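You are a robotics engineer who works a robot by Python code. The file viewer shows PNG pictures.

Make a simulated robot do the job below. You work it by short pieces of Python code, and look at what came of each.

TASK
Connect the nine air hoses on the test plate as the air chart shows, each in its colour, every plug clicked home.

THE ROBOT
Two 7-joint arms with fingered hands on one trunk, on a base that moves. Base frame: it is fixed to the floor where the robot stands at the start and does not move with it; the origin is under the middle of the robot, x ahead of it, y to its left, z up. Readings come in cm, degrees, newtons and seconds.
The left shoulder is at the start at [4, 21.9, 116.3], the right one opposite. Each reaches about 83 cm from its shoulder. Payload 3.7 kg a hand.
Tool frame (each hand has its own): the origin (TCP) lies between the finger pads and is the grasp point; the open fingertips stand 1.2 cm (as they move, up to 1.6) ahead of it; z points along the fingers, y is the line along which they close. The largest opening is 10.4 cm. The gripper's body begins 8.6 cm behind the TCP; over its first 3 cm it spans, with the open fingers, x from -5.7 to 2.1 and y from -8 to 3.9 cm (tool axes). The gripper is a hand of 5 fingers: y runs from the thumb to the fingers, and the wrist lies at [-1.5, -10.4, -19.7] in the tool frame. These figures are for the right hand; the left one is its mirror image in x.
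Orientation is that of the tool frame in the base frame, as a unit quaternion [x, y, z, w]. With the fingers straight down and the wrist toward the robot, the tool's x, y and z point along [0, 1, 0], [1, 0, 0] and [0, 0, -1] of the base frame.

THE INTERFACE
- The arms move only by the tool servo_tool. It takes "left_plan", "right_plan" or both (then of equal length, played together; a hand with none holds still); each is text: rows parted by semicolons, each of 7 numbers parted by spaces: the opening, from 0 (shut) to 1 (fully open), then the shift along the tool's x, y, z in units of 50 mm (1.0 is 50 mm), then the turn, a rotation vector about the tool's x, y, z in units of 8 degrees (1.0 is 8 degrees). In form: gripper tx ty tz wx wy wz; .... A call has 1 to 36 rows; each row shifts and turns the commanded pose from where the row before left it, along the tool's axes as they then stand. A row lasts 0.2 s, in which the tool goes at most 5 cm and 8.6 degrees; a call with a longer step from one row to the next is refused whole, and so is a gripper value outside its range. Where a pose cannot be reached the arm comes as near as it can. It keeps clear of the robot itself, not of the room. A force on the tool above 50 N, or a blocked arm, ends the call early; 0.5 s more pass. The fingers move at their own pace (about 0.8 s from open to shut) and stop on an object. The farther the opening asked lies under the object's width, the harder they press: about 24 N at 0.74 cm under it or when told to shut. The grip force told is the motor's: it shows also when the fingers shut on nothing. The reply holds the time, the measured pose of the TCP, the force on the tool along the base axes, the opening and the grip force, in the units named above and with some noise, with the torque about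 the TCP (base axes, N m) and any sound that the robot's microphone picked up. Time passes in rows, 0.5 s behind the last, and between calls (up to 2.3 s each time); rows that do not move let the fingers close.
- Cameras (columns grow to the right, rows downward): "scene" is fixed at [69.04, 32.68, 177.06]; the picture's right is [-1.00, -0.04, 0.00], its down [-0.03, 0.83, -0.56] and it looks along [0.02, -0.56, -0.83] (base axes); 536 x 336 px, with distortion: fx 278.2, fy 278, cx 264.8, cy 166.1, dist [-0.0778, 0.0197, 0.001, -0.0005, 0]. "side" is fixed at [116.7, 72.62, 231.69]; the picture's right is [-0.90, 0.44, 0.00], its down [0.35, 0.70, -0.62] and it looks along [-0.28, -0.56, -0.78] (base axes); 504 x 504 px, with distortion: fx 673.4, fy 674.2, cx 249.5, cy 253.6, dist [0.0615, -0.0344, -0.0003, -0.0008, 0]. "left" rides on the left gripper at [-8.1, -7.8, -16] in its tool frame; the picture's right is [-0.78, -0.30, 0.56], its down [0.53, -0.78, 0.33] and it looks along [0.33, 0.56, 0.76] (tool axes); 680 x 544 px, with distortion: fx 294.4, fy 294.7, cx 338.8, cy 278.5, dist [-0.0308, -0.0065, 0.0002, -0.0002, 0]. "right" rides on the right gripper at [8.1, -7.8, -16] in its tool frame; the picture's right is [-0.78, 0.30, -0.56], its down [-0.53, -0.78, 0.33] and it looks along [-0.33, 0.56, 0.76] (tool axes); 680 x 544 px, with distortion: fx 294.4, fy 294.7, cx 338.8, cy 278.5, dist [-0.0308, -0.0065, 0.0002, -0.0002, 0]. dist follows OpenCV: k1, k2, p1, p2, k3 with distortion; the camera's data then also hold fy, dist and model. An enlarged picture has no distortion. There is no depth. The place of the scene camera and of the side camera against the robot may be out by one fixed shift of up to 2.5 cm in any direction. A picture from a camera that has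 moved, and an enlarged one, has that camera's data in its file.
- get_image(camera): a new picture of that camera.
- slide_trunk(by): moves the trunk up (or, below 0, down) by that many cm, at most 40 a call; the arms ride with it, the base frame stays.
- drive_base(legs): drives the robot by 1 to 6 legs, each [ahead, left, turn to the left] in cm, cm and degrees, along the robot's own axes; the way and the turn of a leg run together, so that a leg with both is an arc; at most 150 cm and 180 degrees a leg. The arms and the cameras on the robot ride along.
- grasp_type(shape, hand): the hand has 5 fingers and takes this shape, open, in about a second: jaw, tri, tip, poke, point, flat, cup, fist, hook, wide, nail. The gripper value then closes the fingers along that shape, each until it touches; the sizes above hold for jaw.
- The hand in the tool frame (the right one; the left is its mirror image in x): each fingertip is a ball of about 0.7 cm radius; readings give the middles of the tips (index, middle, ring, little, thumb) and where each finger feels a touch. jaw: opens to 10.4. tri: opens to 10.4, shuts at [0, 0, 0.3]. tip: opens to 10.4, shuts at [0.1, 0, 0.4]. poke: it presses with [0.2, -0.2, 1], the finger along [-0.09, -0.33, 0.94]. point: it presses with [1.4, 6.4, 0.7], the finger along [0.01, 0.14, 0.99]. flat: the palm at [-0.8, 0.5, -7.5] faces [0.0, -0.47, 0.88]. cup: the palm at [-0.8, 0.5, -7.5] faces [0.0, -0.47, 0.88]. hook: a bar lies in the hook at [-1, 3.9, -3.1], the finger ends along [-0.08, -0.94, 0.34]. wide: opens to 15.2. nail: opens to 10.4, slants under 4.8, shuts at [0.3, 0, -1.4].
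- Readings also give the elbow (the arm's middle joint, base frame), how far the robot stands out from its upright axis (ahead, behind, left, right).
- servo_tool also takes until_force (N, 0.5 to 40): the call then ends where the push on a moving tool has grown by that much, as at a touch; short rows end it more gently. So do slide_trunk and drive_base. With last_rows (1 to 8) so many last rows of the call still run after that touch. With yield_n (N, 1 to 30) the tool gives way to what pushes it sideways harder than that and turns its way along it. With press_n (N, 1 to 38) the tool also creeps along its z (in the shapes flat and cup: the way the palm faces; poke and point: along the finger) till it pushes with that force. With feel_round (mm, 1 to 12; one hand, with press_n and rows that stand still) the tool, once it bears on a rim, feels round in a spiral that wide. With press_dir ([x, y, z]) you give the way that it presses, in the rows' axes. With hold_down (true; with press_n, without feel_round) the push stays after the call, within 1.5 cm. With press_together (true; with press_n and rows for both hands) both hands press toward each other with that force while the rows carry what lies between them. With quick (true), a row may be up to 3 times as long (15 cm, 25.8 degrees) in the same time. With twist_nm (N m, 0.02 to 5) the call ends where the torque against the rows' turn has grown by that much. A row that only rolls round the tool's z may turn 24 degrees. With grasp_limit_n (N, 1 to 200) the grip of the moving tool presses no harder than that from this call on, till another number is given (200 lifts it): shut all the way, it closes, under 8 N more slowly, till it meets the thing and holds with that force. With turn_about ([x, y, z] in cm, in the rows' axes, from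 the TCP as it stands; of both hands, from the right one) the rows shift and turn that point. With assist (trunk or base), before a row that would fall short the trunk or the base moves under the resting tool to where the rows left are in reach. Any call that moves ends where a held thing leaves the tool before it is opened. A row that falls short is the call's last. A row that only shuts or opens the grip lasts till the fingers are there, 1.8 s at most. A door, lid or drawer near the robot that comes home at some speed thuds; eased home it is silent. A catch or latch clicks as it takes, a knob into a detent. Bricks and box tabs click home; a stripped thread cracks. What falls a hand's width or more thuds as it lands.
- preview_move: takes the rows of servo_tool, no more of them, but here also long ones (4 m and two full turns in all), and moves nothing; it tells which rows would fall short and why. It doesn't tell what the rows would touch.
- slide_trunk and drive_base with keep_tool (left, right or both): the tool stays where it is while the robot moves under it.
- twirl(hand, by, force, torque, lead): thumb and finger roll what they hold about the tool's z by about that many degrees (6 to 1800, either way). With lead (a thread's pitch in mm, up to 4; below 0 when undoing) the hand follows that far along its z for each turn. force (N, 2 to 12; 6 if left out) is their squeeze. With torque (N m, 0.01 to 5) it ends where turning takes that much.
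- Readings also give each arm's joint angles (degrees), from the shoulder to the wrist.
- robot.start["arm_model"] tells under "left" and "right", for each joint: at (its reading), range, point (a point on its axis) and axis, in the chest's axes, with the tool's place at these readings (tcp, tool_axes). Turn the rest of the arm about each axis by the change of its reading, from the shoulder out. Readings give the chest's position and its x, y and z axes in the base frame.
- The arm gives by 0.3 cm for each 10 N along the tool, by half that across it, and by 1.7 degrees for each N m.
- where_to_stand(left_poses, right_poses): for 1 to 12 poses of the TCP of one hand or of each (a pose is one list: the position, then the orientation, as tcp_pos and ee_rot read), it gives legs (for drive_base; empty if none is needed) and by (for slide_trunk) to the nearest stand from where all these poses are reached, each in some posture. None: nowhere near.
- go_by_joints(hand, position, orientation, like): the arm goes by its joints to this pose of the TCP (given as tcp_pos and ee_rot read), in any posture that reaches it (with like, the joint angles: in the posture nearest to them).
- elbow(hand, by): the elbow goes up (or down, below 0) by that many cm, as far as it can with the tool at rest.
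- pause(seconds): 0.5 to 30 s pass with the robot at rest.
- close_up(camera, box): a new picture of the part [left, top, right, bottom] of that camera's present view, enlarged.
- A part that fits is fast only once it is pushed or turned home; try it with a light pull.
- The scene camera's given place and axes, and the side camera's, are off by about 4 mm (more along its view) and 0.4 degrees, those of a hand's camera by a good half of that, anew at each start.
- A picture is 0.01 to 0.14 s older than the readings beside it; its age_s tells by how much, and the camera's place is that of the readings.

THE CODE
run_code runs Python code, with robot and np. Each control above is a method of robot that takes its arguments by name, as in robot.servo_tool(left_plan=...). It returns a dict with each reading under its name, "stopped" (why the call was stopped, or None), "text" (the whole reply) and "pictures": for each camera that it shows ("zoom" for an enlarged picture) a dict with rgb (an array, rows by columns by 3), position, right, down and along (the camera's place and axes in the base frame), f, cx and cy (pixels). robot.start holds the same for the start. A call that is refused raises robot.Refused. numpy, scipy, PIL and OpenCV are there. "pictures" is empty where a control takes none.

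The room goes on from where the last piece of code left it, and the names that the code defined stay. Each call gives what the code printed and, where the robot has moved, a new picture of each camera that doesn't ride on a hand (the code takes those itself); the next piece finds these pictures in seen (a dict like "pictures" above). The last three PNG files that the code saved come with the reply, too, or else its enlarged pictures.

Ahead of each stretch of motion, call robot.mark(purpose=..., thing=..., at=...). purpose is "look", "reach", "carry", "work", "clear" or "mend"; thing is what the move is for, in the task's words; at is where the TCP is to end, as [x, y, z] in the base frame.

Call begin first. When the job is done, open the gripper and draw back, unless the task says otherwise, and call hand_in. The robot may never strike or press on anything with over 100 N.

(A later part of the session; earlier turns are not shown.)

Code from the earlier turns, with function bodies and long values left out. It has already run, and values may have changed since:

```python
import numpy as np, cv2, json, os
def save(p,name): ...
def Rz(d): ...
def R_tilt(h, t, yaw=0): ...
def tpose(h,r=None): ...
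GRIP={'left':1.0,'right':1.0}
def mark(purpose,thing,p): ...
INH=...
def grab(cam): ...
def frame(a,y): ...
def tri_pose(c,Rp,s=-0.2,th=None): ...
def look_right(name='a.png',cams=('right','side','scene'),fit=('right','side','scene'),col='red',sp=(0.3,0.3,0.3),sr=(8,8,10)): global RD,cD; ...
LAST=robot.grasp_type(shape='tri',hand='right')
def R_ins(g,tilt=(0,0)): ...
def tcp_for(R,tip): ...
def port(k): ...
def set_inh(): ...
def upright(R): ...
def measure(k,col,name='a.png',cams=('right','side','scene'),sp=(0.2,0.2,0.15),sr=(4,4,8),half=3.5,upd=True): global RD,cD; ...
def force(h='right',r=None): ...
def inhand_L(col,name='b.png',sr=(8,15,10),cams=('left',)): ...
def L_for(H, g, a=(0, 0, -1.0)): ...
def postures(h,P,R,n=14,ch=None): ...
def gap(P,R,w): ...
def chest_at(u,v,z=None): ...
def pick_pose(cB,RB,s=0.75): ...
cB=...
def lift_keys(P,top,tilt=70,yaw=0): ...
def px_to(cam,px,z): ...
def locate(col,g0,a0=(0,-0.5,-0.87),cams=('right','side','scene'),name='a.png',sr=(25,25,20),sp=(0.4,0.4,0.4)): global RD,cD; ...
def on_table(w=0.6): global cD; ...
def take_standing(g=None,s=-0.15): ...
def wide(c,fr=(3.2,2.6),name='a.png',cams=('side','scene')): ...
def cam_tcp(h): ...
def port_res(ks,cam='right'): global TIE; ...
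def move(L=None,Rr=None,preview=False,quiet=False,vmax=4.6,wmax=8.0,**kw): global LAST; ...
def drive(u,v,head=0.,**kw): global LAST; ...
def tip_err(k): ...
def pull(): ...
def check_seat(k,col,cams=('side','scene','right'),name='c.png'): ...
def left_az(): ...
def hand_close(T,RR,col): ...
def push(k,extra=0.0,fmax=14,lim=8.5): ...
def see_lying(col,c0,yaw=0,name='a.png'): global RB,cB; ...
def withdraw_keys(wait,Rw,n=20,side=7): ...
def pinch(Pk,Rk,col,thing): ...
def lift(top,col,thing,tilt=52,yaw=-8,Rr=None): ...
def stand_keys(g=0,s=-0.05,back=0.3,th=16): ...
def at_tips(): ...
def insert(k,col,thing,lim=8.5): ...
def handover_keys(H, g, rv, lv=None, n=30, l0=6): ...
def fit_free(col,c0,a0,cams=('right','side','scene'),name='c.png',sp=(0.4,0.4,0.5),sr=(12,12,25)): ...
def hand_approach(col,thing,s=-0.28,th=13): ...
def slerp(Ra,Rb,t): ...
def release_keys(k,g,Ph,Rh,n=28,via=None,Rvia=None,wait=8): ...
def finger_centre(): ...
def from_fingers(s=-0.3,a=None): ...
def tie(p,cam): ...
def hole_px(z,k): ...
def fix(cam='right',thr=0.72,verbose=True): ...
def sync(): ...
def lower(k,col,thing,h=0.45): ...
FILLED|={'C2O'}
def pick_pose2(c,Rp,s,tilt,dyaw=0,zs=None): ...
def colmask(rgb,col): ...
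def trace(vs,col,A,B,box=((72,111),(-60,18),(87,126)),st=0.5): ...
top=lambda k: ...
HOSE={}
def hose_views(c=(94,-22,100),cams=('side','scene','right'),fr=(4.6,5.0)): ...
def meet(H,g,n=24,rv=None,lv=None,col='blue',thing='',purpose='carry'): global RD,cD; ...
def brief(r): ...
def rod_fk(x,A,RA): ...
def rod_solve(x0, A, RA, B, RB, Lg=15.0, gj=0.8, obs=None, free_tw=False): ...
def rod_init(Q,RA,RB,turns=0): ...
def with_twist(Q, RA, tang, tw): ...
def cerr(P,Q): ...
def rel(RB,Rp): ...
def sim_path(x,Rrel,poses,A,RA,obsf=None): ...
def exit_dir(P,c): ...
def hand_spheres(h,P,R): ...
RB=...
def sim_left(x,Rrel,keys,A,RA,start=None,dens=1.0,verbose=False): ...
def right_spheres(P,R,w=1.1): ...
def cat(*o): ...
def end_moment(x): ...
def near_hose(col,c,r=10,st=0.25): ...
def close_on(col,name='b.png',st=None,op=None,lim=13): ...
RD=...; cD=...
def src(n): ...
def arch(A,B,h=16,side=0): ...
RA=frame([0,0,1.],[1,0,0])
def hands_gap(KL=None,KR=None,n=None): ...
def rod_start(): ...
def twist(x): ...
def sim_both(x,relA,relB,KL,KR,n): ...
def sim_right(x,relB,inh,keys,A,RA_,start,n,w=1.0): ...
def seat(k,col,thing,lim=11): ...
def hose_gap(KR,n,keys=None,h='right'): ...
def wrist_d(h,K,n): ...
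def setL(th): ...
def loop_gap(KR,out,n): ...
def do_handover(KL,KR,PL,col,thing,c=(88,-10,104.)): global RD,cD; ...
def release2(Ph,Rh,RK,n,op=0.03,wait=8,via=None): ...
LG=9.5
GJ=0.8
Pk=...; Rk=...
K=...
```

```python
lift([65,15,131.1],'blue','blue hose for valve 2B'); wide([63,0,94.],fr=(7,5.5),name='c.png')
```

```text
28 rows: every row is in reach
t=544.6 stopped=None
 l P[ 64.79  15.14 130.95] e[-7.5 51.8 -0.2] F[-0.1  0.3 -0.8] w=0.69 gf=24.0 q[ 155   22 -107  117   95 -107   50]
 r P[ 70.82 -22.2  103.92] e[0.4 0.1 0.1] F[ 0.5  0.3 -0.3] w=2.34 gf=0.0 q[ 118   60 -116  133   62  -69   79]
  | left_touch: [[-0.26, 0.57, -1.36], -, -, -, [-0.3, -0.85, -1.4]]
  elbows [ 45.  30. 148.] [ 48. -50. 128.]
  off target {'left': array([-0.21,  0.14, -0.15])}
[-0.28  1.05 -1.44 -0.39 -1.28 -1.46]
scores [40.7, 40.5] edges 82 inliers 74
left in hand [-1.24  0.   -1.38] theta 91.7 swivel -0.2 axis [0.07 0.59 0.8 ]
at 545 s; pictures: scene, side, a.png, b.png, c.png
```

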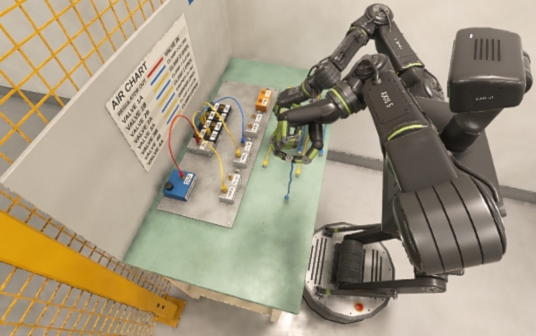

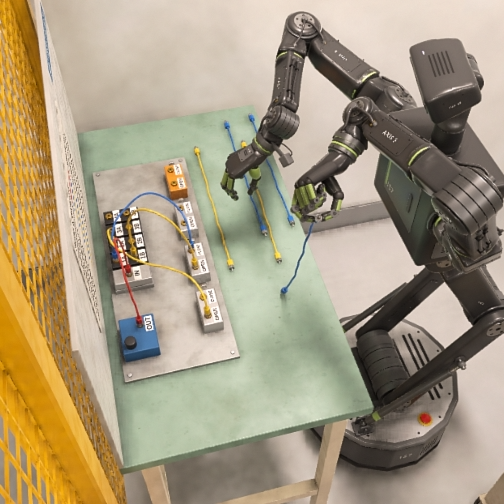

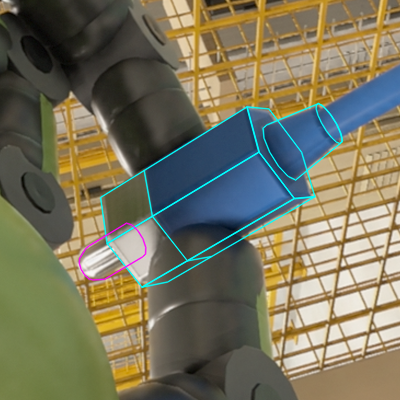

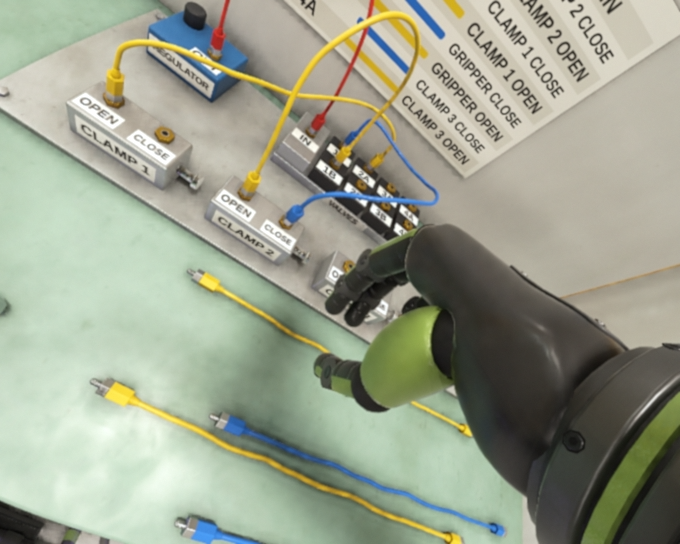

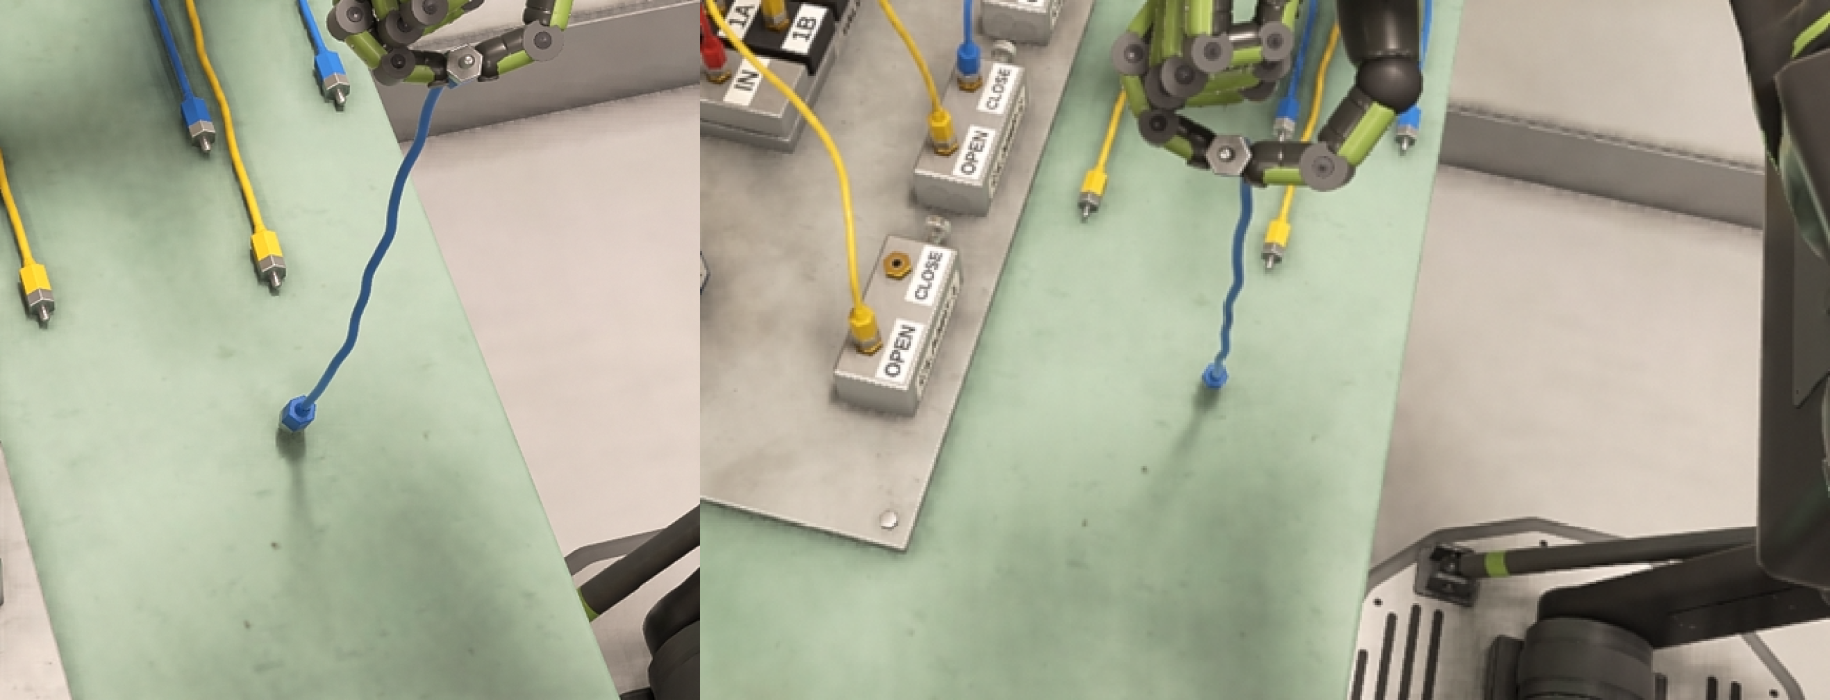

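```python
g0=px_to('side',(284,291),88.4); print(g0)
locate('blue',g0,(0.05,-0.4,-0.9),cams=('side','scene'),name='c.png',sr=(25,25,20),sp=(0.5,0.5,0.3))
T,RR,K=stand_keys(-12,s=-0.25,back=0.25); print(T,RR[:,2])
K1=[(15,T-RD[:,2]*4.5-RR[:,0]*4.0,RR,0.25)]; print(hands_gap(None,K1).min(),wrist_d('right',K1,15))
if move(Rr=K1,preview=True):
    mark('reach','blue hose for valve 2B, far plug',T); move(Rr=K1); look_right(col='blue',name='a.png'); save(grab('right'),'b.png')
```

```text
[65.51 -0.17 88.4 ]
scores [67.4, 67.1] edges 77 inliers 66
plug [65.35 -0.36 88.58] [ 0.1  -0.39 -0.91] in hand [21.85 -5.31 15.38] [-0.4   0.09  0.91] tips in plug frame [array([-21.67,  14.97,  -4.66]), array([-23.38,  15.33,  -3.94]), array([-23.7 ,  11.33,  -4.81])]
[65.18 -0.2  89.15] [ 0.15 -0.13 -0.98]
12.6 [29. 29. 29. 28. 27. 27. 26. 26. 26. 27. 27. 28. 29. 30. 30. 30.]
15 rows: every row is in reach
t=548.2 stopped=None
 l P[ 64.74  15.33 131.07] e[-7.4 51.8 -0.4] F[ 0.9 -0.  -0.1] w=0.69 gf=24.4 q[ 156   22 -108  117   95 -106   50]
 r P[64.09 -2.17 93.65] e[-9.2 -6.2 -9.5] F[ 0.4 -0.3 -0.2] w=2.34 gf=0.1 q[  94    3 -114  126   48 -105  132]
  | left_touch: [[-0.34, 0.54, -1.55], -, -, -, [-0.32, -0.77, -1.43]]
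  elbows [ 45.  30. 149.] [ 64. -23. 123.]
  off target {'right': array([-0.02,  0.18, -0.04])}
scores [93.5, 93.3] edges 175 inliers 144
plug [65.2   0.36 88.43] [ 0.09 -0.44 -0.89] in hand [ 3.23 -0.13  4.95] [-0.32  0.    0.95] tips in plug frame [array([-3.24,  2.74, -3.52]), array([-5.01,  2.95, -2.93]), array([-4.78, -1.13, -3.35])]
at 548 s; pictures: scene, side, c.png, a.png, b.png
```

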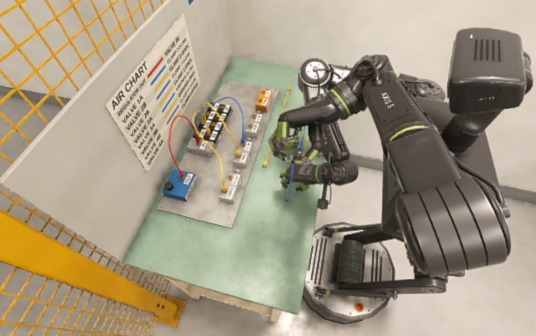

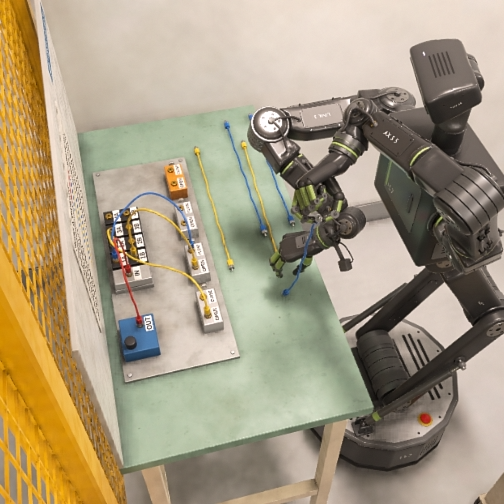

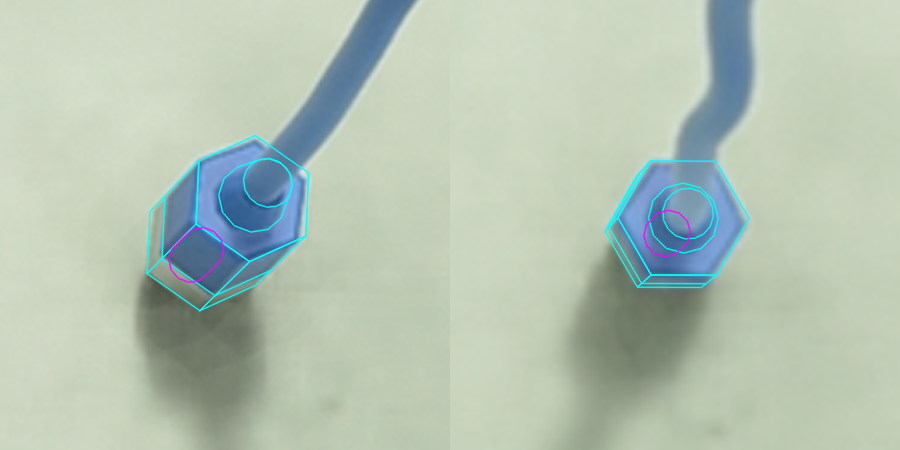

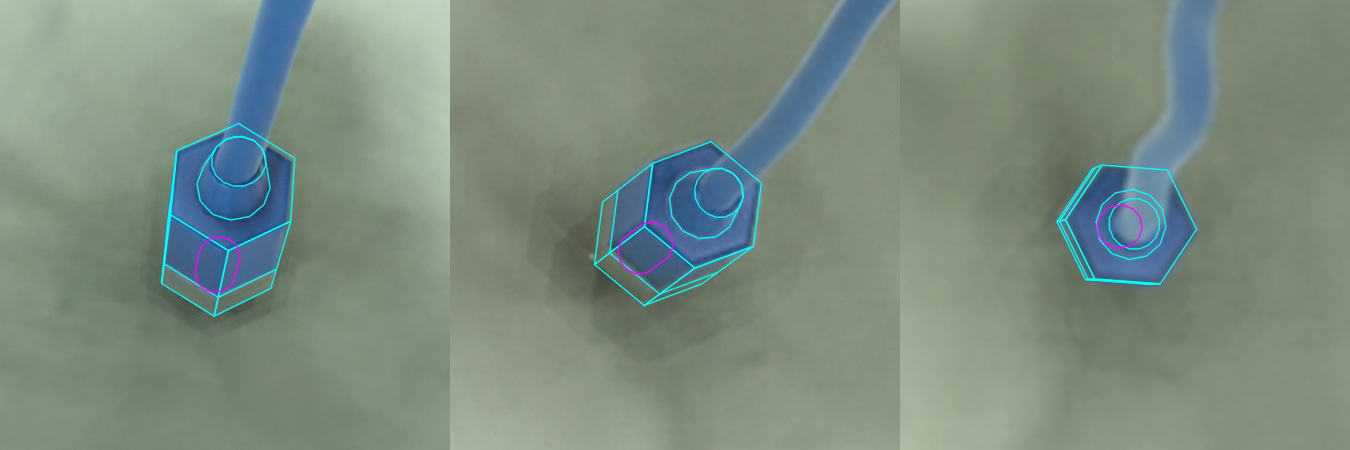

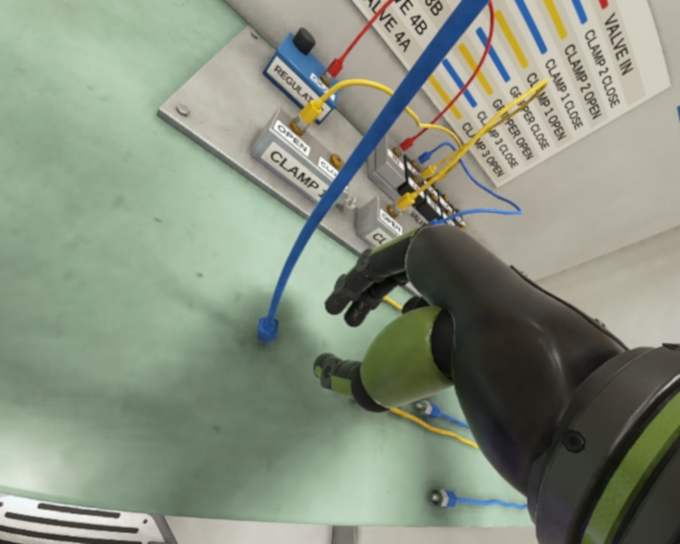

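```python
def take(col,g,lead=0.45,st=-0.3,th=16):
    global cD
    d=-RD[:,2].copy(); d[2]=0; d/=np.linalg.norm(d); cD=cD+d*lead
    T,RR,K=stand_keys(g,s=-0.25,back=0.15,th=th); K=[(4,)+K[1][1:],(8,)+K[2][1:]]
    move(Rr=K,quiet=True); look_right(col=col,name='a.png'); q,s=at_tips()
    if abs(q[0])<0.55 and abs(q[1]-0.15)<0.45:
        close_on(col,name='b.png',st=st); set_inh(); return True
take('blue',-12)
```

```text
scores [94.7, 94.5] edges 139 inliers 106
plug [65.1   0.64 88.39] [ 0.11 -0.49 -0.86] in hand [-0.03  0.01  0.88] [-0.33  0.04  0.94] tips in plug frame [array([ 1.19,  1.75, -0.68]), array([-0.54,  2.05, -0.15]), array([-0.57, -1.82, -0.7 ])]
at tips [ 0.15 -0.01] s -0.55 axis [-0.33  0.04  0.94]
at tips [ 0.15 -0.01] s -0.55 axis [-0.33  0.04  0.94]
t=553.1 stopped=None
 l P[ 64.73  15.36 131.08] e[-7.4 51.8 -0.4] F[ 0.  -0.1 -0.3] w=0.69 gf=23.6 q[ 156   22 -108  117   95 -106   50]
 r P[65.06  0.86 89.08] e[-9.4 -9.  -9.3] F[-0.2  0.5  0.4] w=0.78 gf=6.5 q[  82   -1 -114  114   41 -107  125]
  | left_touch: [[-0.35, 0.56, -1.52], -, -, -, [-0.31, -0.75, -1.41]]
  | right_touch: [[0.51, 0.71, 0.27], [-0.53, 0.72, 0.78], -, -, [0.22, -0.5, 0.33]]
  elbows [ 45.  30. 149.] [ 63. -21. 117.]
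  off target {'right': array([ 0.17, -0.01,  0.06])}
no ports
scores [26.2, 26.1] edges 93 inliers 81
plug [65.37  0.71 88.63] [-0.   -0.33 -0.94] in hand [-0.03  0.25  0.51] [-0.18 -0.11  0.98] tips in plug frame [array([ 1.04,  0.26, -0.4 ]), array([-0.56,  1.05, -0.08]), array([-0.39, -1.22, -0.16])]
at tips [0.   0.26] s -0.15 axis [-0.18 -0.11  0.98]
[ 0.91  0.88  0.34 -0.89  1.06  0.36  0.07 -1.01  0.22]
at 553 s; pictures: scene, side, a.png, b.png
```

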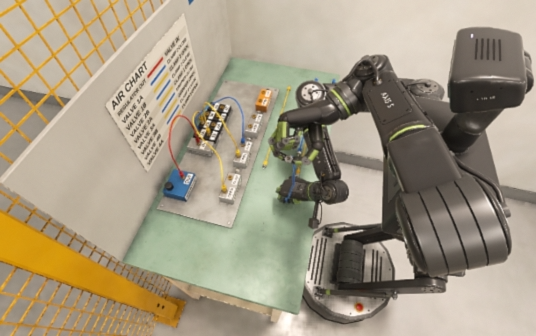

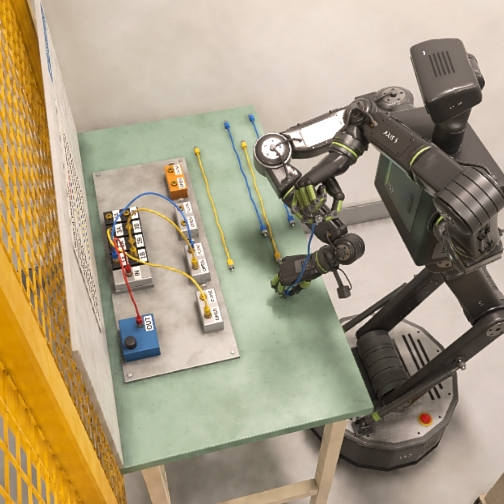

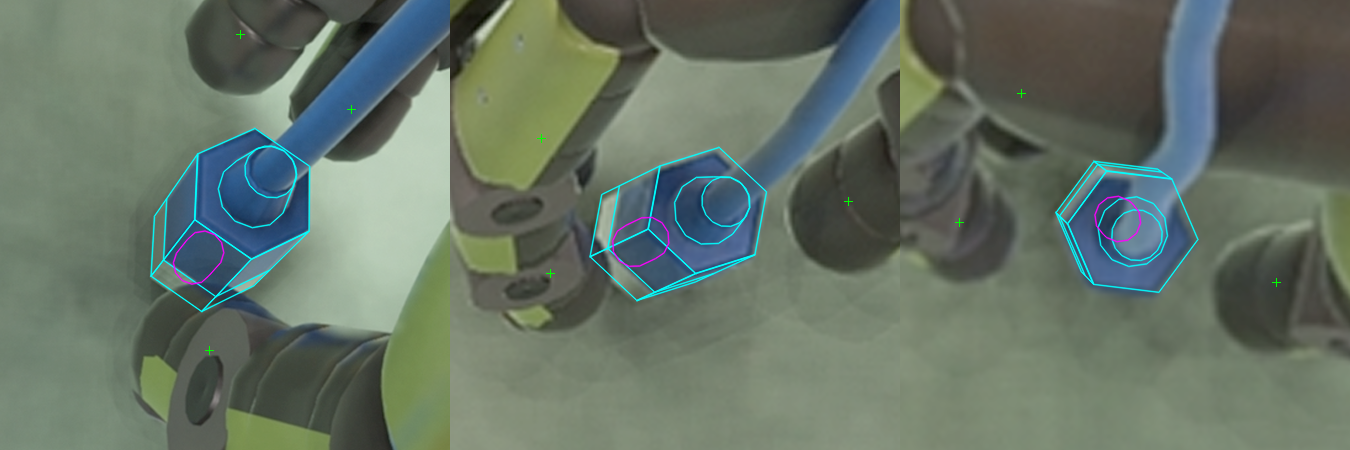

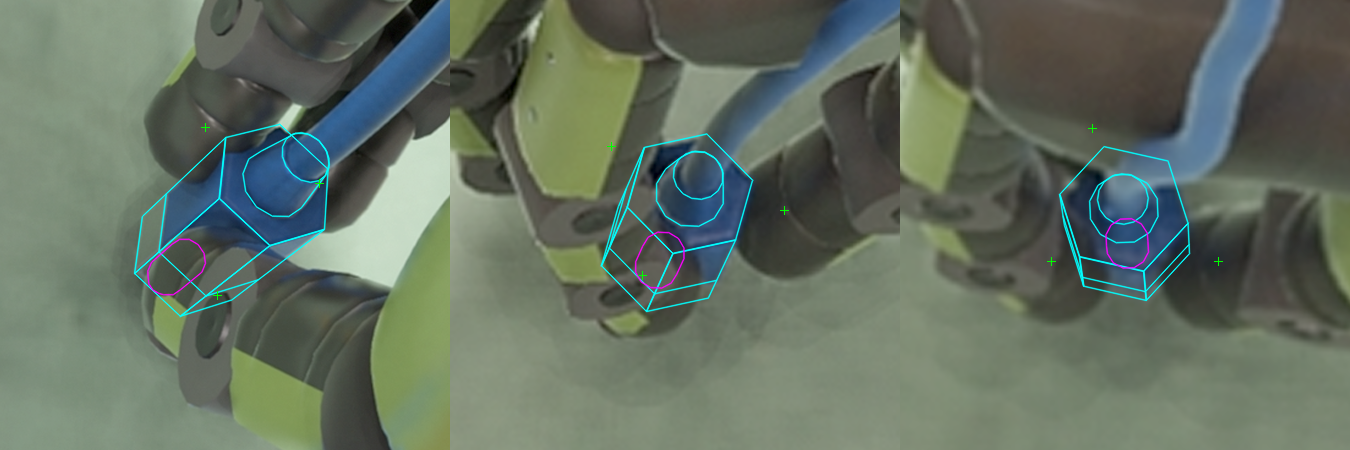

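```python
x0_,relA,relB=rod_start()
g1=25; Ri=R_ins(g1); Tp=tcp_for(Ri,port('C1C')+[0,0,2.0]); P,R=tpose('right')
KR=[(5,P+[1,0,5],slerp(R,Ri,0.2),None),(12,[78,-1.7,97.7],slerp(R,Ri,0.75),None),(19,Tp,Ri,None)]
PLf=np.array([75,19,122.]); RLf=R_tilt('left',28,0); KL=[(19,PLf,RLf,None)]
x1_,Pq,A_,RA_=sim_both(x0_,relA,relB,KL,KR,19); A_=top('C1C'); print(hands_gap(KL,KR).min(),hose_gap(KR,19),twist(x1_))
if move(L=KL,Rr=KR,preview=True):
    mark('carry','blue hose plug for clamp 1 CLOSE',Tp); move(L=KL,Rr=KR); fix(thr=0.6)
    measure('C1C','blue',name='a.png'); save(grab('right'),'b.png'); wide([85,0,101.],fr=(6.5,4.4),name='c.png')
```

```text
12.0 {'y1': (np.float64(1.6), 19), 'b1': (np.float64(11.0), 19), 'r': (np.float64(13.0), 19), 'y2': (np.float64(-0.9), 19)} 28.49261510234473
19 rows: every row is in reach
t=558.1 stopped=None
 l P[ 75.03  18.93 121.93] e[ 0.  28.2  0.1] F[ 0.5  0.8 -0.1] w=0.69 gf=24.1 q[ 140   34 -114  110   85  -91   58]
 r P[85.98 -1.59 96.57] e[26.1 10.2 -6.6] F[0.3 0.3 0.2] w=0.57 gf=0.9 q[  93   26 -108   89   62  -36   60]
  | left_touch: [[-0.29, 0.61, -1.47], -, -, -, [-0.28, -0.82, -1.44]]
  | right_touch: [[0.5, 0.66, 0.37], [-0.37, 0.83, 0.62], -, -, [0.08, -0.54, 0.33]]
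  elbows [ 51.  37. 142.] [ 62. -35. 123.]
  off target {'left': array([ 0.03, -0.07, -0.07]), 'right': array([-0.07,  0.16, -0.19])}
fix right [-0.02 -0.02 -0.01] raw-cam [-0.07 -0.05  0.01] {'C1C': (0.64, 0.01)}
scores [46.7, 40.7] edges 125 inliers 113
axis [ 0.03  0.11 -0.99] in hand [0.01 0.17 0.68] [-0.09 -0.04  1.  ] tip-port [-0.09  0.47  1.65]
at 558 s; pictures: scene, side, a.png, b.png, c.png
```

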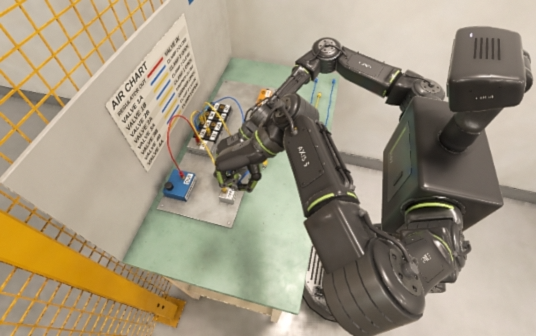

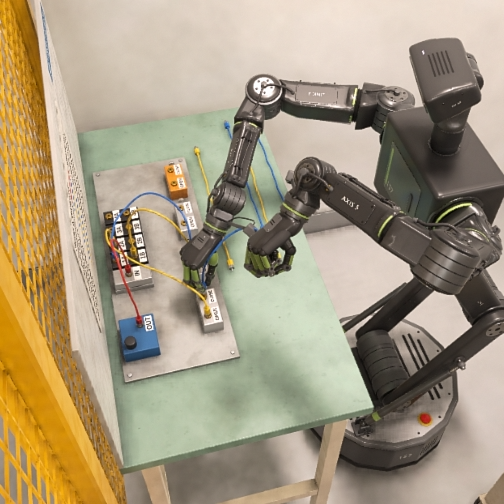

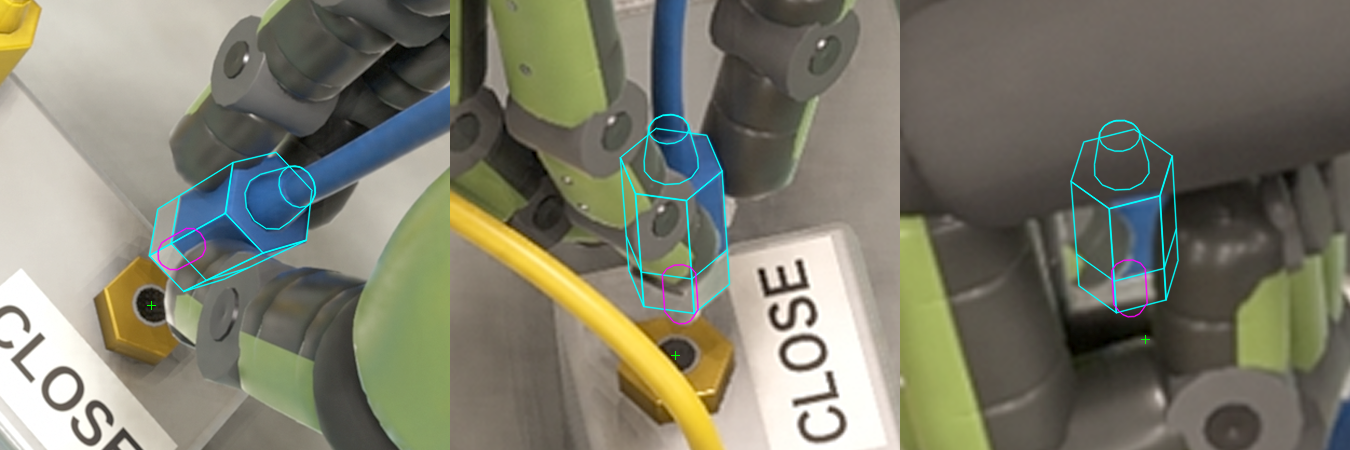

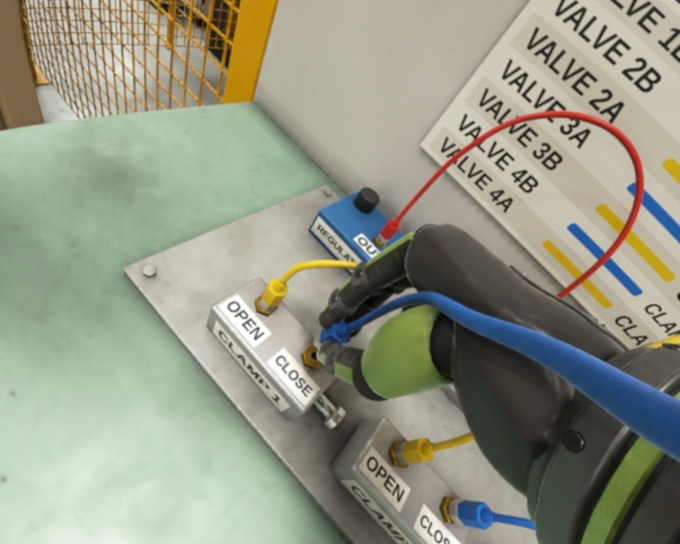

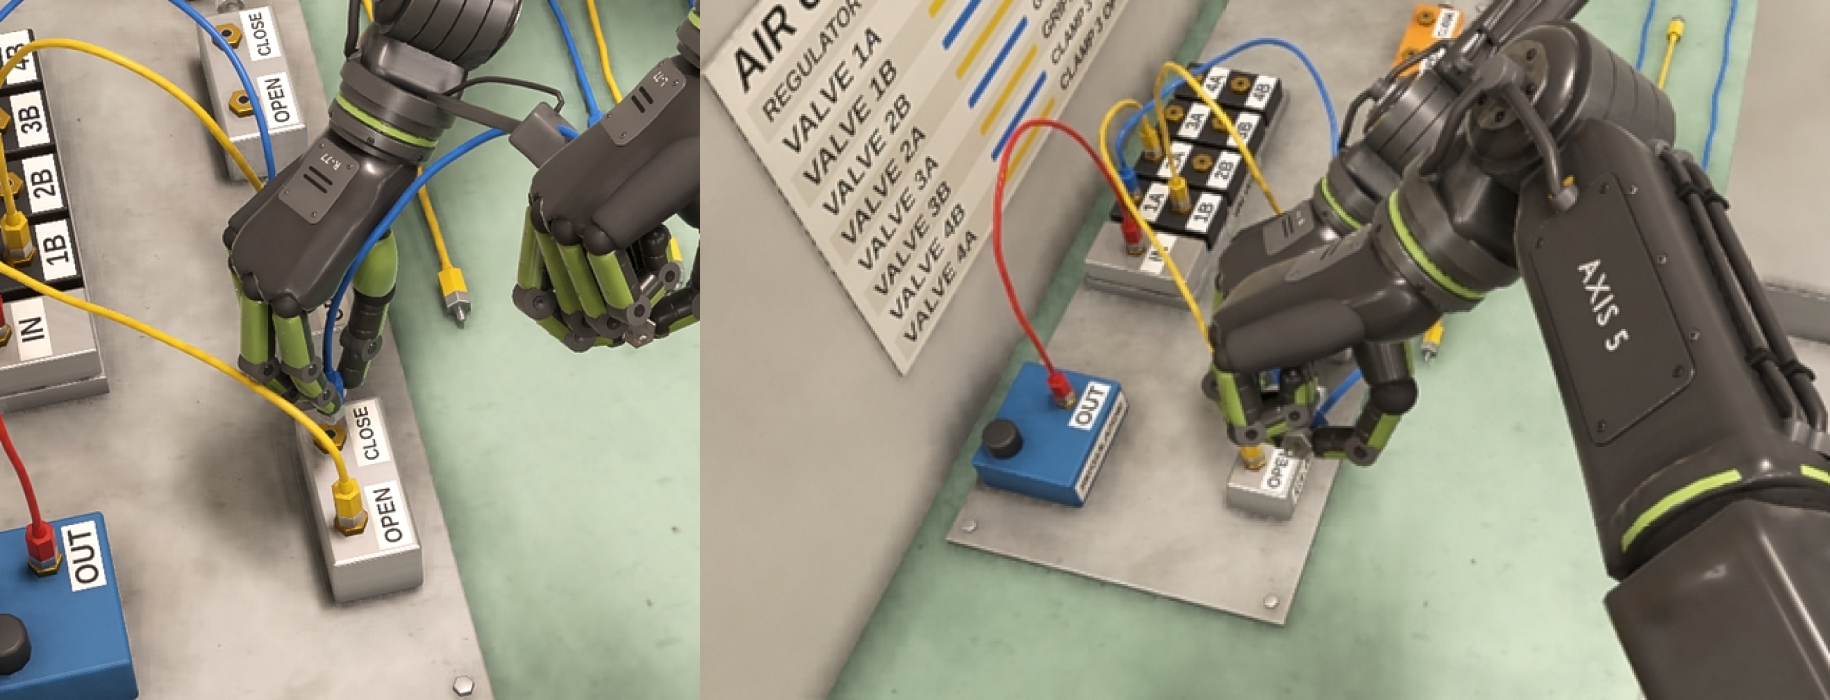

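```python
def lower2(k,col,thing,h=0.45,op=0.02):
    Ri=upright(tpose('right')[1]); Tp=tcp_for(Ri,port(k)+[-0.02,0,h]); P,R=tpose('right')
    mark('work',thing,Tp-[0,0,1.5])
    move(Rr=[(1,P+(Tp-P)*0.05,R,op),(6,Tp,Ri,None)],quiet=True,grasp_limit_n=9); fix(thr=0.6); measure(k,col,sp=(0.1,0.1,0.12),sr=(4,4,6),half=2.8)
    print('grip',LAST['right_grip_width'],LAST['right_gripper_force'],np.array(LAST['right_fingertips'])[[0,1,4]].ravel()); return tip_err(k)
def push2(k,extra=0.15,fmax=15,lim=12):
    e=tip_err(k); P,R=tpose('right'); d=np.array([-e[0],-e[1],0]); g=GRIP['right']
    r=move(Rr=[(2,P+d*0.9+[0,0,-min(0.2,max(e[2],0)*0.6)],R,g),(4,P+d+[-0.02,0,-e[2]-0.4],R,g),(5,P+d+[-0.03,0,-e[2]-0.58],R,0.0),(12,P+d+[-0.12,0,-e[2]-1.8-extra],R,0.0)],until_force=fmax,grasp_limit_n=lim)
    print(np.array(LAST['right_fingertips'])[[0,1,4]].ravel())
    return 'snap' in r['text']
def seat(k,col,thing,lim=12,op=0.02):
    e=lower2(k,col,thing,h=0.45,op=op); print('err',e,force())
    if np.hypot(*e[:2])<0.3 and RD[2,2]<-0.992:
        ok=push2(k,lim=lim); print('snap',ok)
        if ok: pull(); FILLED.add(k)
        measure(k,col,name='b.png',upd=False,sp=(0.2,0.2,0.4)); save(grab('right'),'c.png'); return ok
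seat('C1C','blue','blue hose plug into clamp 1 CLOSE')
```

```text
no ports
scores [34.0, 33.8] edges 104 inliers 89
axis [-0.04  0.06 -1.  ] in hand [0.09 0.16 0.59] [-0.02 -0.05  1.  ] tip-port [-0.12  0.06  0.69]
grip 0.49 8.3 [ 0.93  0.76  0.36 -0.87  1.08  0.48  0.15 -1.04  0.37]
err [-0.12  0.06  0.69] [-0.35 -0.28  0.7 ]
t=563.1 stopped=stopped in row 12 (right hand): the force on the tool changed by as much as was asked; the commanded pose now lies on the row's line, as far along as the tool got
 l P[ 74.99  18.94 121.91] e[ 0.  28.2  0.1] F[ 0.6  0.4 -1.1] w=0.69 gf=23.7 q[ 141   33 -115  110   86  -90   58]
 r P[86.23 -1.83 93.88] e[26.1  5.2 -2.3] F[-0.5  1.1  2.5] w=0.19 gf=11.5 q[  94   21 -112   85   66  -38   56]
  | left_touch: [[-0.29, 0.6, -1.51], -, -, -, [-0.34, -0.8, -1.39]]
  | right_touch: [[0.61, 0.67, 0.44], [-0.49, 0.73, 0.75], -, -, [0.07, -0.46, 0.27]]
  | heard: snap
  | stopped in row 12 (right hand): the force on the tool changed by as much as was asked; the commanded pose now lies on the row's line, as far along as the tool got
  elbows [ 50.  36. 142.] [ 62. -33. 123.]
  off target {'right': array([0.05, 0.1 , 0.98])}
[ 0.85  0.65  0.44 -0.99  1.03  0.41 -0.02 -1.02  0.35]
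snap True
pull [-3.07  0.87 -4.37] moved [-0.01  0.08  0.19] w 0.16 []
scores [31.7, 30.4] edges 108 inliers 95
axis [-0.07  0.02 -1.  ] in hand [-0.03  0.26  0.78] [-0.04 -0.08  1.  ] tip-port [-0.04  0.01 -0.98]
at 564 s; pictures: scene, side, a.png, b.png, c.png
```

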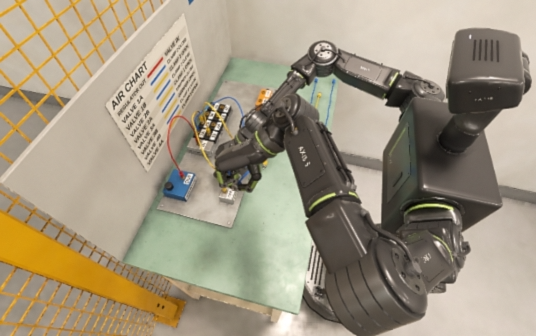

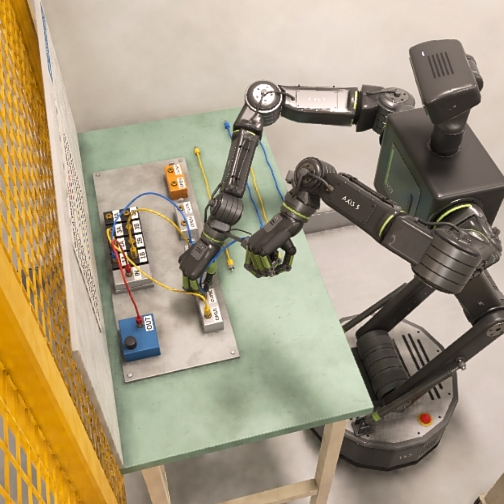

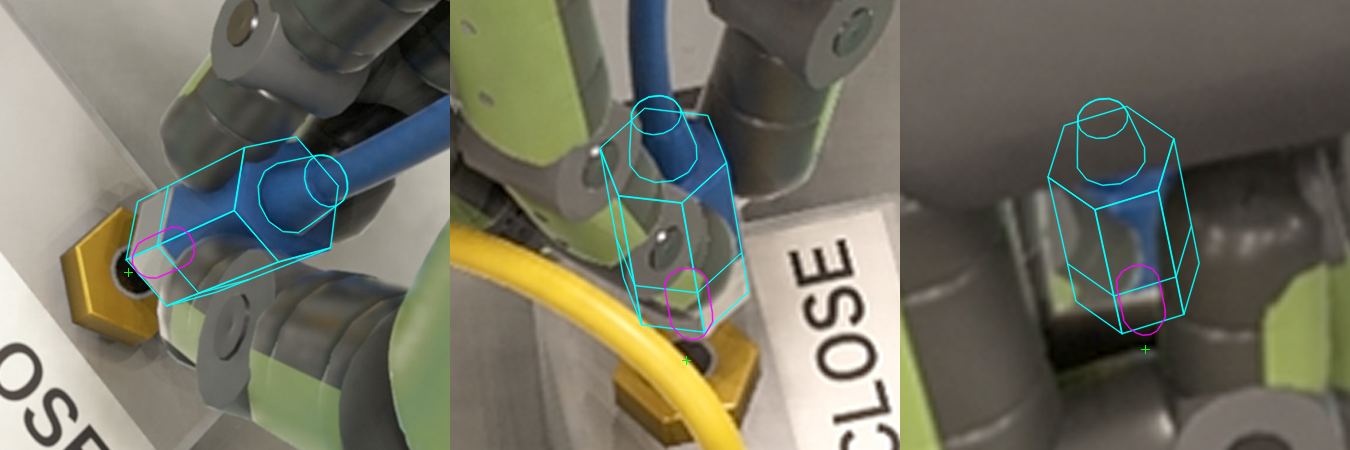

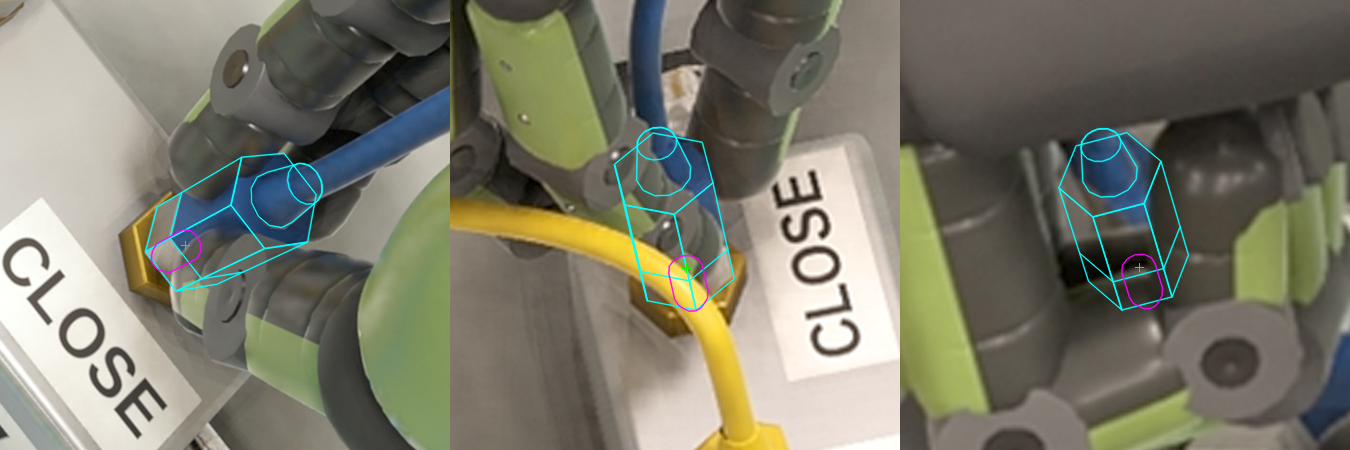

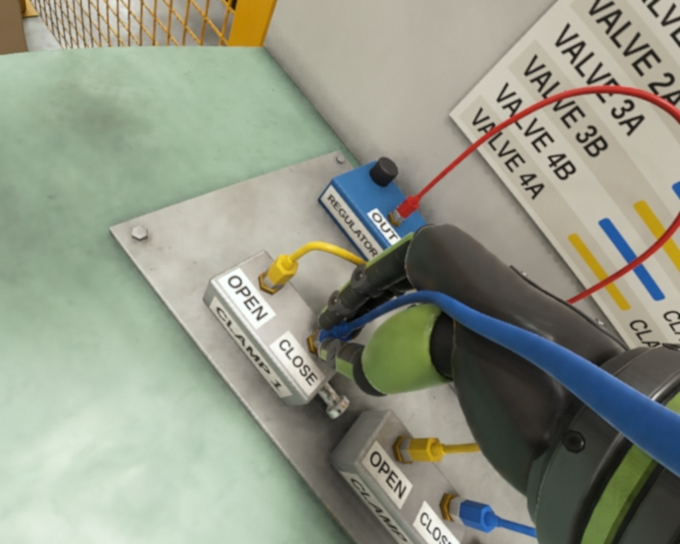

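```python
inhand_L('blue',name=None,sr=(8,15,10)); th=np.degrees(np.arctan2(*INH['left'][1][[0,2],2])); PLn,RLn=tpose('left')
def plan_handover(H,g,rv,via,n=34,l0=9,vt=21,first=None):
    H=np.array(H,float); PL,RL=L_for(H,g); PLn,RLn=tpose('left')
    KL,KR,PL=handover_keys(H,g,rv,[(vt,via,slerp(RLn,RL,0.5),None)],n=n,l0=l0)
    KL[-1]=(n-2,)+KL[-1][1:]; KL.append((n,PL,RL,None))
    if first is not None: KR[2]=first
    x2,out,jump=sim_left(x1_,relB,KL,A_,RA_,dens=0.5)
    print('jump %.1f twist %.0f'%(jump,twist(x2)),out[-1][::2].round().astype(int).tolist(),exit_dir(out[-1],H))
    print('loop',loop_gap(KR,out,n)); print('wrists',wrist_d('left',KL,n).min(),wrist_d('right',KR,n).min(),'hands',hands_gap(KL,KR).min(),hose_gap(KR,n),hose_gap(KL,n,h='left'))
    return KL,KR,PL,x2,out
P,R=tpose('right')
KL,KR,PL,x2,out=plan_handover((75,-15,108),-50,[(10,[82,-6.5,99.5],R_tilt('right',-8,5),None),(16,[74,-16,103],R_tilt('right',-12,-12),None),(24,[70.5,-21,108],R_tilt('right',-13,-33),None)],(75,4,119),first=(6,[86.1,-3.9,96.3],Rz(-5)@R,None))
for q in out[4:]: print(q[::2].round().astype(int).tolist())
move(L=KL,Rr=KR,preview=True)
```

```text
scores [41.5, 41.3] edges 79 inliers 77
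left in hand [-1.12  0.03 -1.28] theta 91.7 swivel 3.9 axis [0.07 0.87 0.5 ]
jump 5.0 twist 97 [[86, -2, 95], [87, -4, 100], [88, -10, 102], [89, -15, 105], [87, -19, 109], [83, -20, 113], [78, -17, 114], [75, -15, 110]] [(-41, 1.0, 4.5), (-38, 3.5, 6.2), (-34, 6.5, 6.4), (-30, 9.2, 5.3)]
loop [0.7, 1.1, 1.5, 1.8, 3.1, 5.3, 7.3, 8.2, 8.8, 9.9, 10.7, 9.9, 8.5, 7.3, 5.8, 4.4, 4.3]
wrists 30.0 28.0 hands 4.5 {'y1': (np.float64(-0.3), 8), 'b1': (np.float64(8.1), 13), 'r': (np.float64(11.6), 2), 'y2': (np.float64(-0.8), 6)} {'y1': (np.float64(10.9), 32), 'b1': (np.float64(13.0), 32), 'r': (np.float64(26.1), 32), 'y2': (np.float64(15.6), 30)}
[[86, -2, 95], [84, -2, 100], [78, -1, 102], [73, 1, 104], [71, 5, 108], [71, 9, 113], [73, 12, 118], [75, 16, 122]]
[[86, -2, 95], [84, -2, 100], [78, -3, 103], [73, -1, 105], [71, 3, 109], [72, 6, 114], [74, 10, 118], [75, 14, 122]]
[[86, -2, 95], [84, -3, 100], [79, -5, 103], [74, -4, 106], [72, -1, 111], [72, 3, 115], [74, 7, 119], [75, 12, 122]]
[[86, -2, 95], [85, -3, 100], [81, -6, 104], [77, -7, 108], [74, -5, 113], [74, -1, 117], [75, 4, 120], [75, 9, 122]]
[[86, -2, 95], [85, -4, 100], [83, -7, 104], [79, -10, 108], [76, -8, 114], [75, -5, 118], [75, 0, 121], [75, 6, 122]]
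[[86, -2, 95], [86, -4, 100], [84, -8, 104], [81, -11, 109], [78, -11, 114], [77, -7, 119], [76, -2, 122], [75, 4, 122]]
[[86, -2, 95], [86, -4, 100], [84, -8, 104], [82, -12, 108], [79, -12, 114], [77, -10, 119], [76, -5, 122], [75, 1, 121]]
[[86, -2, 95], [86, -4, 100], [85, -9, 104], [83, -13, 107], [81, -15, 113], [78, -13, 118], [77, -8, 121], [75, -3, 119]]
[[86, -2, 95], [86, -4, 100], [86, -9, 103], [85, -14, 106], [82, -17, 111], [80, -16, 116], [77, -12, 119], [75, -7, 116]]
[[86, -2, 95], [87, -4, 100], [87, -10, 103], [86, -15, 105], [85, -19, 110], [81, -19, 114], [77, -15, 117], [75, -11, 113]]
[[86, -2, 95], [87, -4, 100], [88, -10, 102], [88, -15, 105], [86, -19, 109], [83, -20, 114], [78, -17, 115], [75, -14, 111]]
[[86, -2, 95], [87, -4, 100], [88, -10, 102], [89, -15, 105], [87, -19, 109], [83, -20, 113], [78, -17, 114], [75, -15, 110]]
[[86, -2, 95], [87, -4, 100], [88, -10, 102], [89, -15, 105], [87, -19, 109], [83, -20, 113], [78, -17, 114], [75, -15, 110]]
34 rows: every row is in reach
at 564 s; pictures: scene, side, 2474_zoom.png
```

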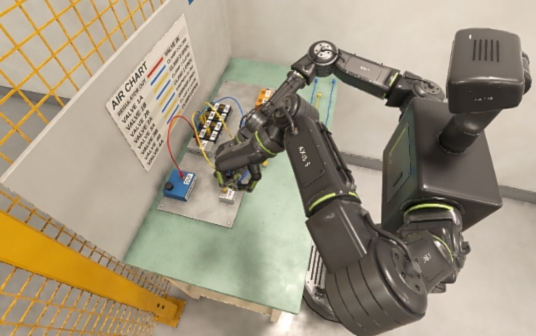

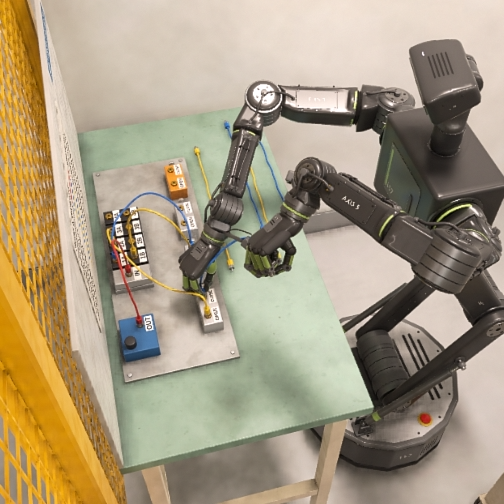

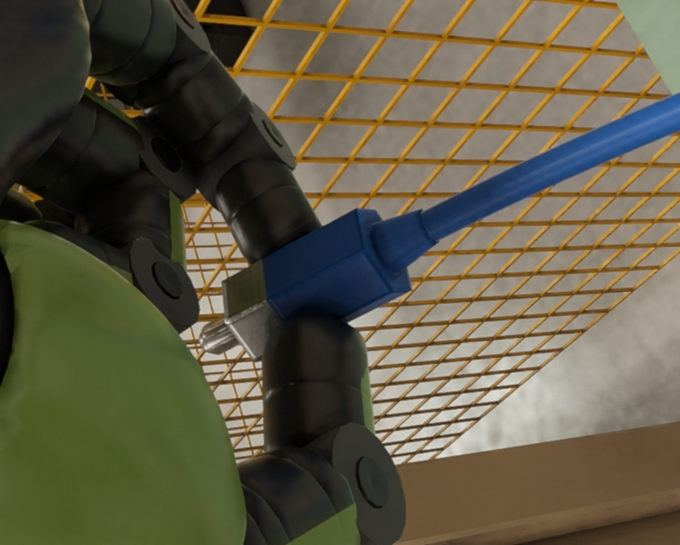

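```python
for H,g in(((75,-15,108),-50),((72,-19,107),-55),((70,-16,107),-50),((72,-22,106),-60),((68,-13,107),-45)):
    H=np.array(H,float); PL,RL=L_for(H,g); o=[]
    for LG in(9,10.5,13):
        x2,out,jump=sim_left(x1_,relB,[(12,(75,4,119),slerp(RLn,RL,0.5),None),(24,PL,RL,None)],A_,RA_,dens=0.34)
        o.append([e[0]-g for e in exit_dir(out[-1],H)][1:3])
    s=postures('left',PL,RL,n=4); T,RR=tri_pose(H,frame([0,0,-1.],Rz(g+3)@[1,0,0]),s=-0.3); s2=postures('right',T,RR,n=4)
    print(H,g,o,s[0][0] if s else None,s2[0][0] if s2 else None)
LG=9.5
```

```text
[ 75. -15. 108.] -50 [[5, 8], [30, 34], [57, 60]] 18 20
[ 72. -19. 107.] -55 [[26, 29], [50, 54], [74, 77]] 16 17
[ 70. -16. 107.] -50 [[12, 15], [39, 42], [63, 65]] 17 14
[ 72. -22. 106.] -60 [[41, 45], [63, 67], [87, 89]] 15 15
[ 68. -13. 107.] -45 [[0, 3], [30, 33], [52, 54]] 18 11
at 564 s; pictures: none, as the robot has not moved
```

```python
LG=10.5
KL,KR,PL,x2,out=plan_handover((73,-20,106.5),-57,[(10,[82,-6.5,99.5],R_tilt('right',-8,5),None),(16,[74,-18,103],R_tilt('right',-12,-12),None),(24,[70,-26,106.5],R_tilt('right',-13,-36),None)],(75,1,118),first=(6,[86.1,-3.9,96.3],Rz(-5)@R,None))
do_handover(KL,KR,PL,'blue','blue hose, second plug to the right hand',c=(86,-14,103.))
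```

```text
jump 5.5 twist 177 [[86, -2, 95], [87, -3, 100], [88, -8, 105], [88, -12, 108], [86, -17, 112], [81, -19, 115], [76, -20, 113], [73, -20, 108]] [(-9, 0.7, 4.6), (-4, 2.7, 6.9), (0, 5.5, 8.0), (4, 8.4, 8.0)]
loop [-0.2, 0.2, 1.4, 1.5, 2.4, 4.5, 7.1, 9.2, 10.9, 12.8, 13.9, 13.3, 11.9, 9.5, 6.3, 4.9, 4.8]
wrists 31.0 27.0 hands 4.4 {'y1': (np.float64(-0.2), 8), 'b1': (np.float64(7.7), 13), 'r': (np.float64(11.6), 2), 'y2': (np.float64(-0.8), 6)} {'y1': (np.float64(12.4), 29), 'b1': (np.float64(12.1), 32), 'r': (np.float64(26.6), 25), 'y2': (np.float64(17.5), 27)}
34 rows: every row is in reach
t=572.0 stopped=None
 l P[ 73.69 -21.08 105.61] e[140.6 -85.9 107.8] F[-0.2  0.2 -0.5] w=0.68 gf=24.4 q[ 47   0 -86 102 -38 -77 172]
 r P[ 68.26 -22.99 110.67] e[-54.1  11.5   0.3] F[-0.2 -1.2  0.2] w=2.63 gf=0.0 q[ 121   50 -104  134   78 -103  137]
  | left_touch: [[-0.3, 0.53, -1.5], -, -, -, [-0.28, -0.83, -1.41]]
  elbows [ 56.  19. 100.] [ 51. -46. 132.]
  off target {'left': array([0.07, 0.08, 0.19]), 'right': array([-0.01, -0.03,  0.01])}
no ports
scores [42.5, 42.5] edges 82 inliers 80
left in hand [-1.02  0.15 -1.04] theta 92.7 swivel 2.8 axis [-0.03  0.01 -1.  ]
scores [154.2, 154.1] edges 332 inliers 285
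plug [ 72.99 -19.92 106.67] [-0.05  0.01 -1.  ] in hand [4.73 0.32 5.03] [-0.23 -0.03  0.97] tips in plug frame [array([-0.17, -5.04, -3.71]), array([ 0.24, -6.77, -3.25]), array([ 4.04, -4.75, -3.46])]
at 572 s; pictures: scene, side, a.png, b.png, c.png
```

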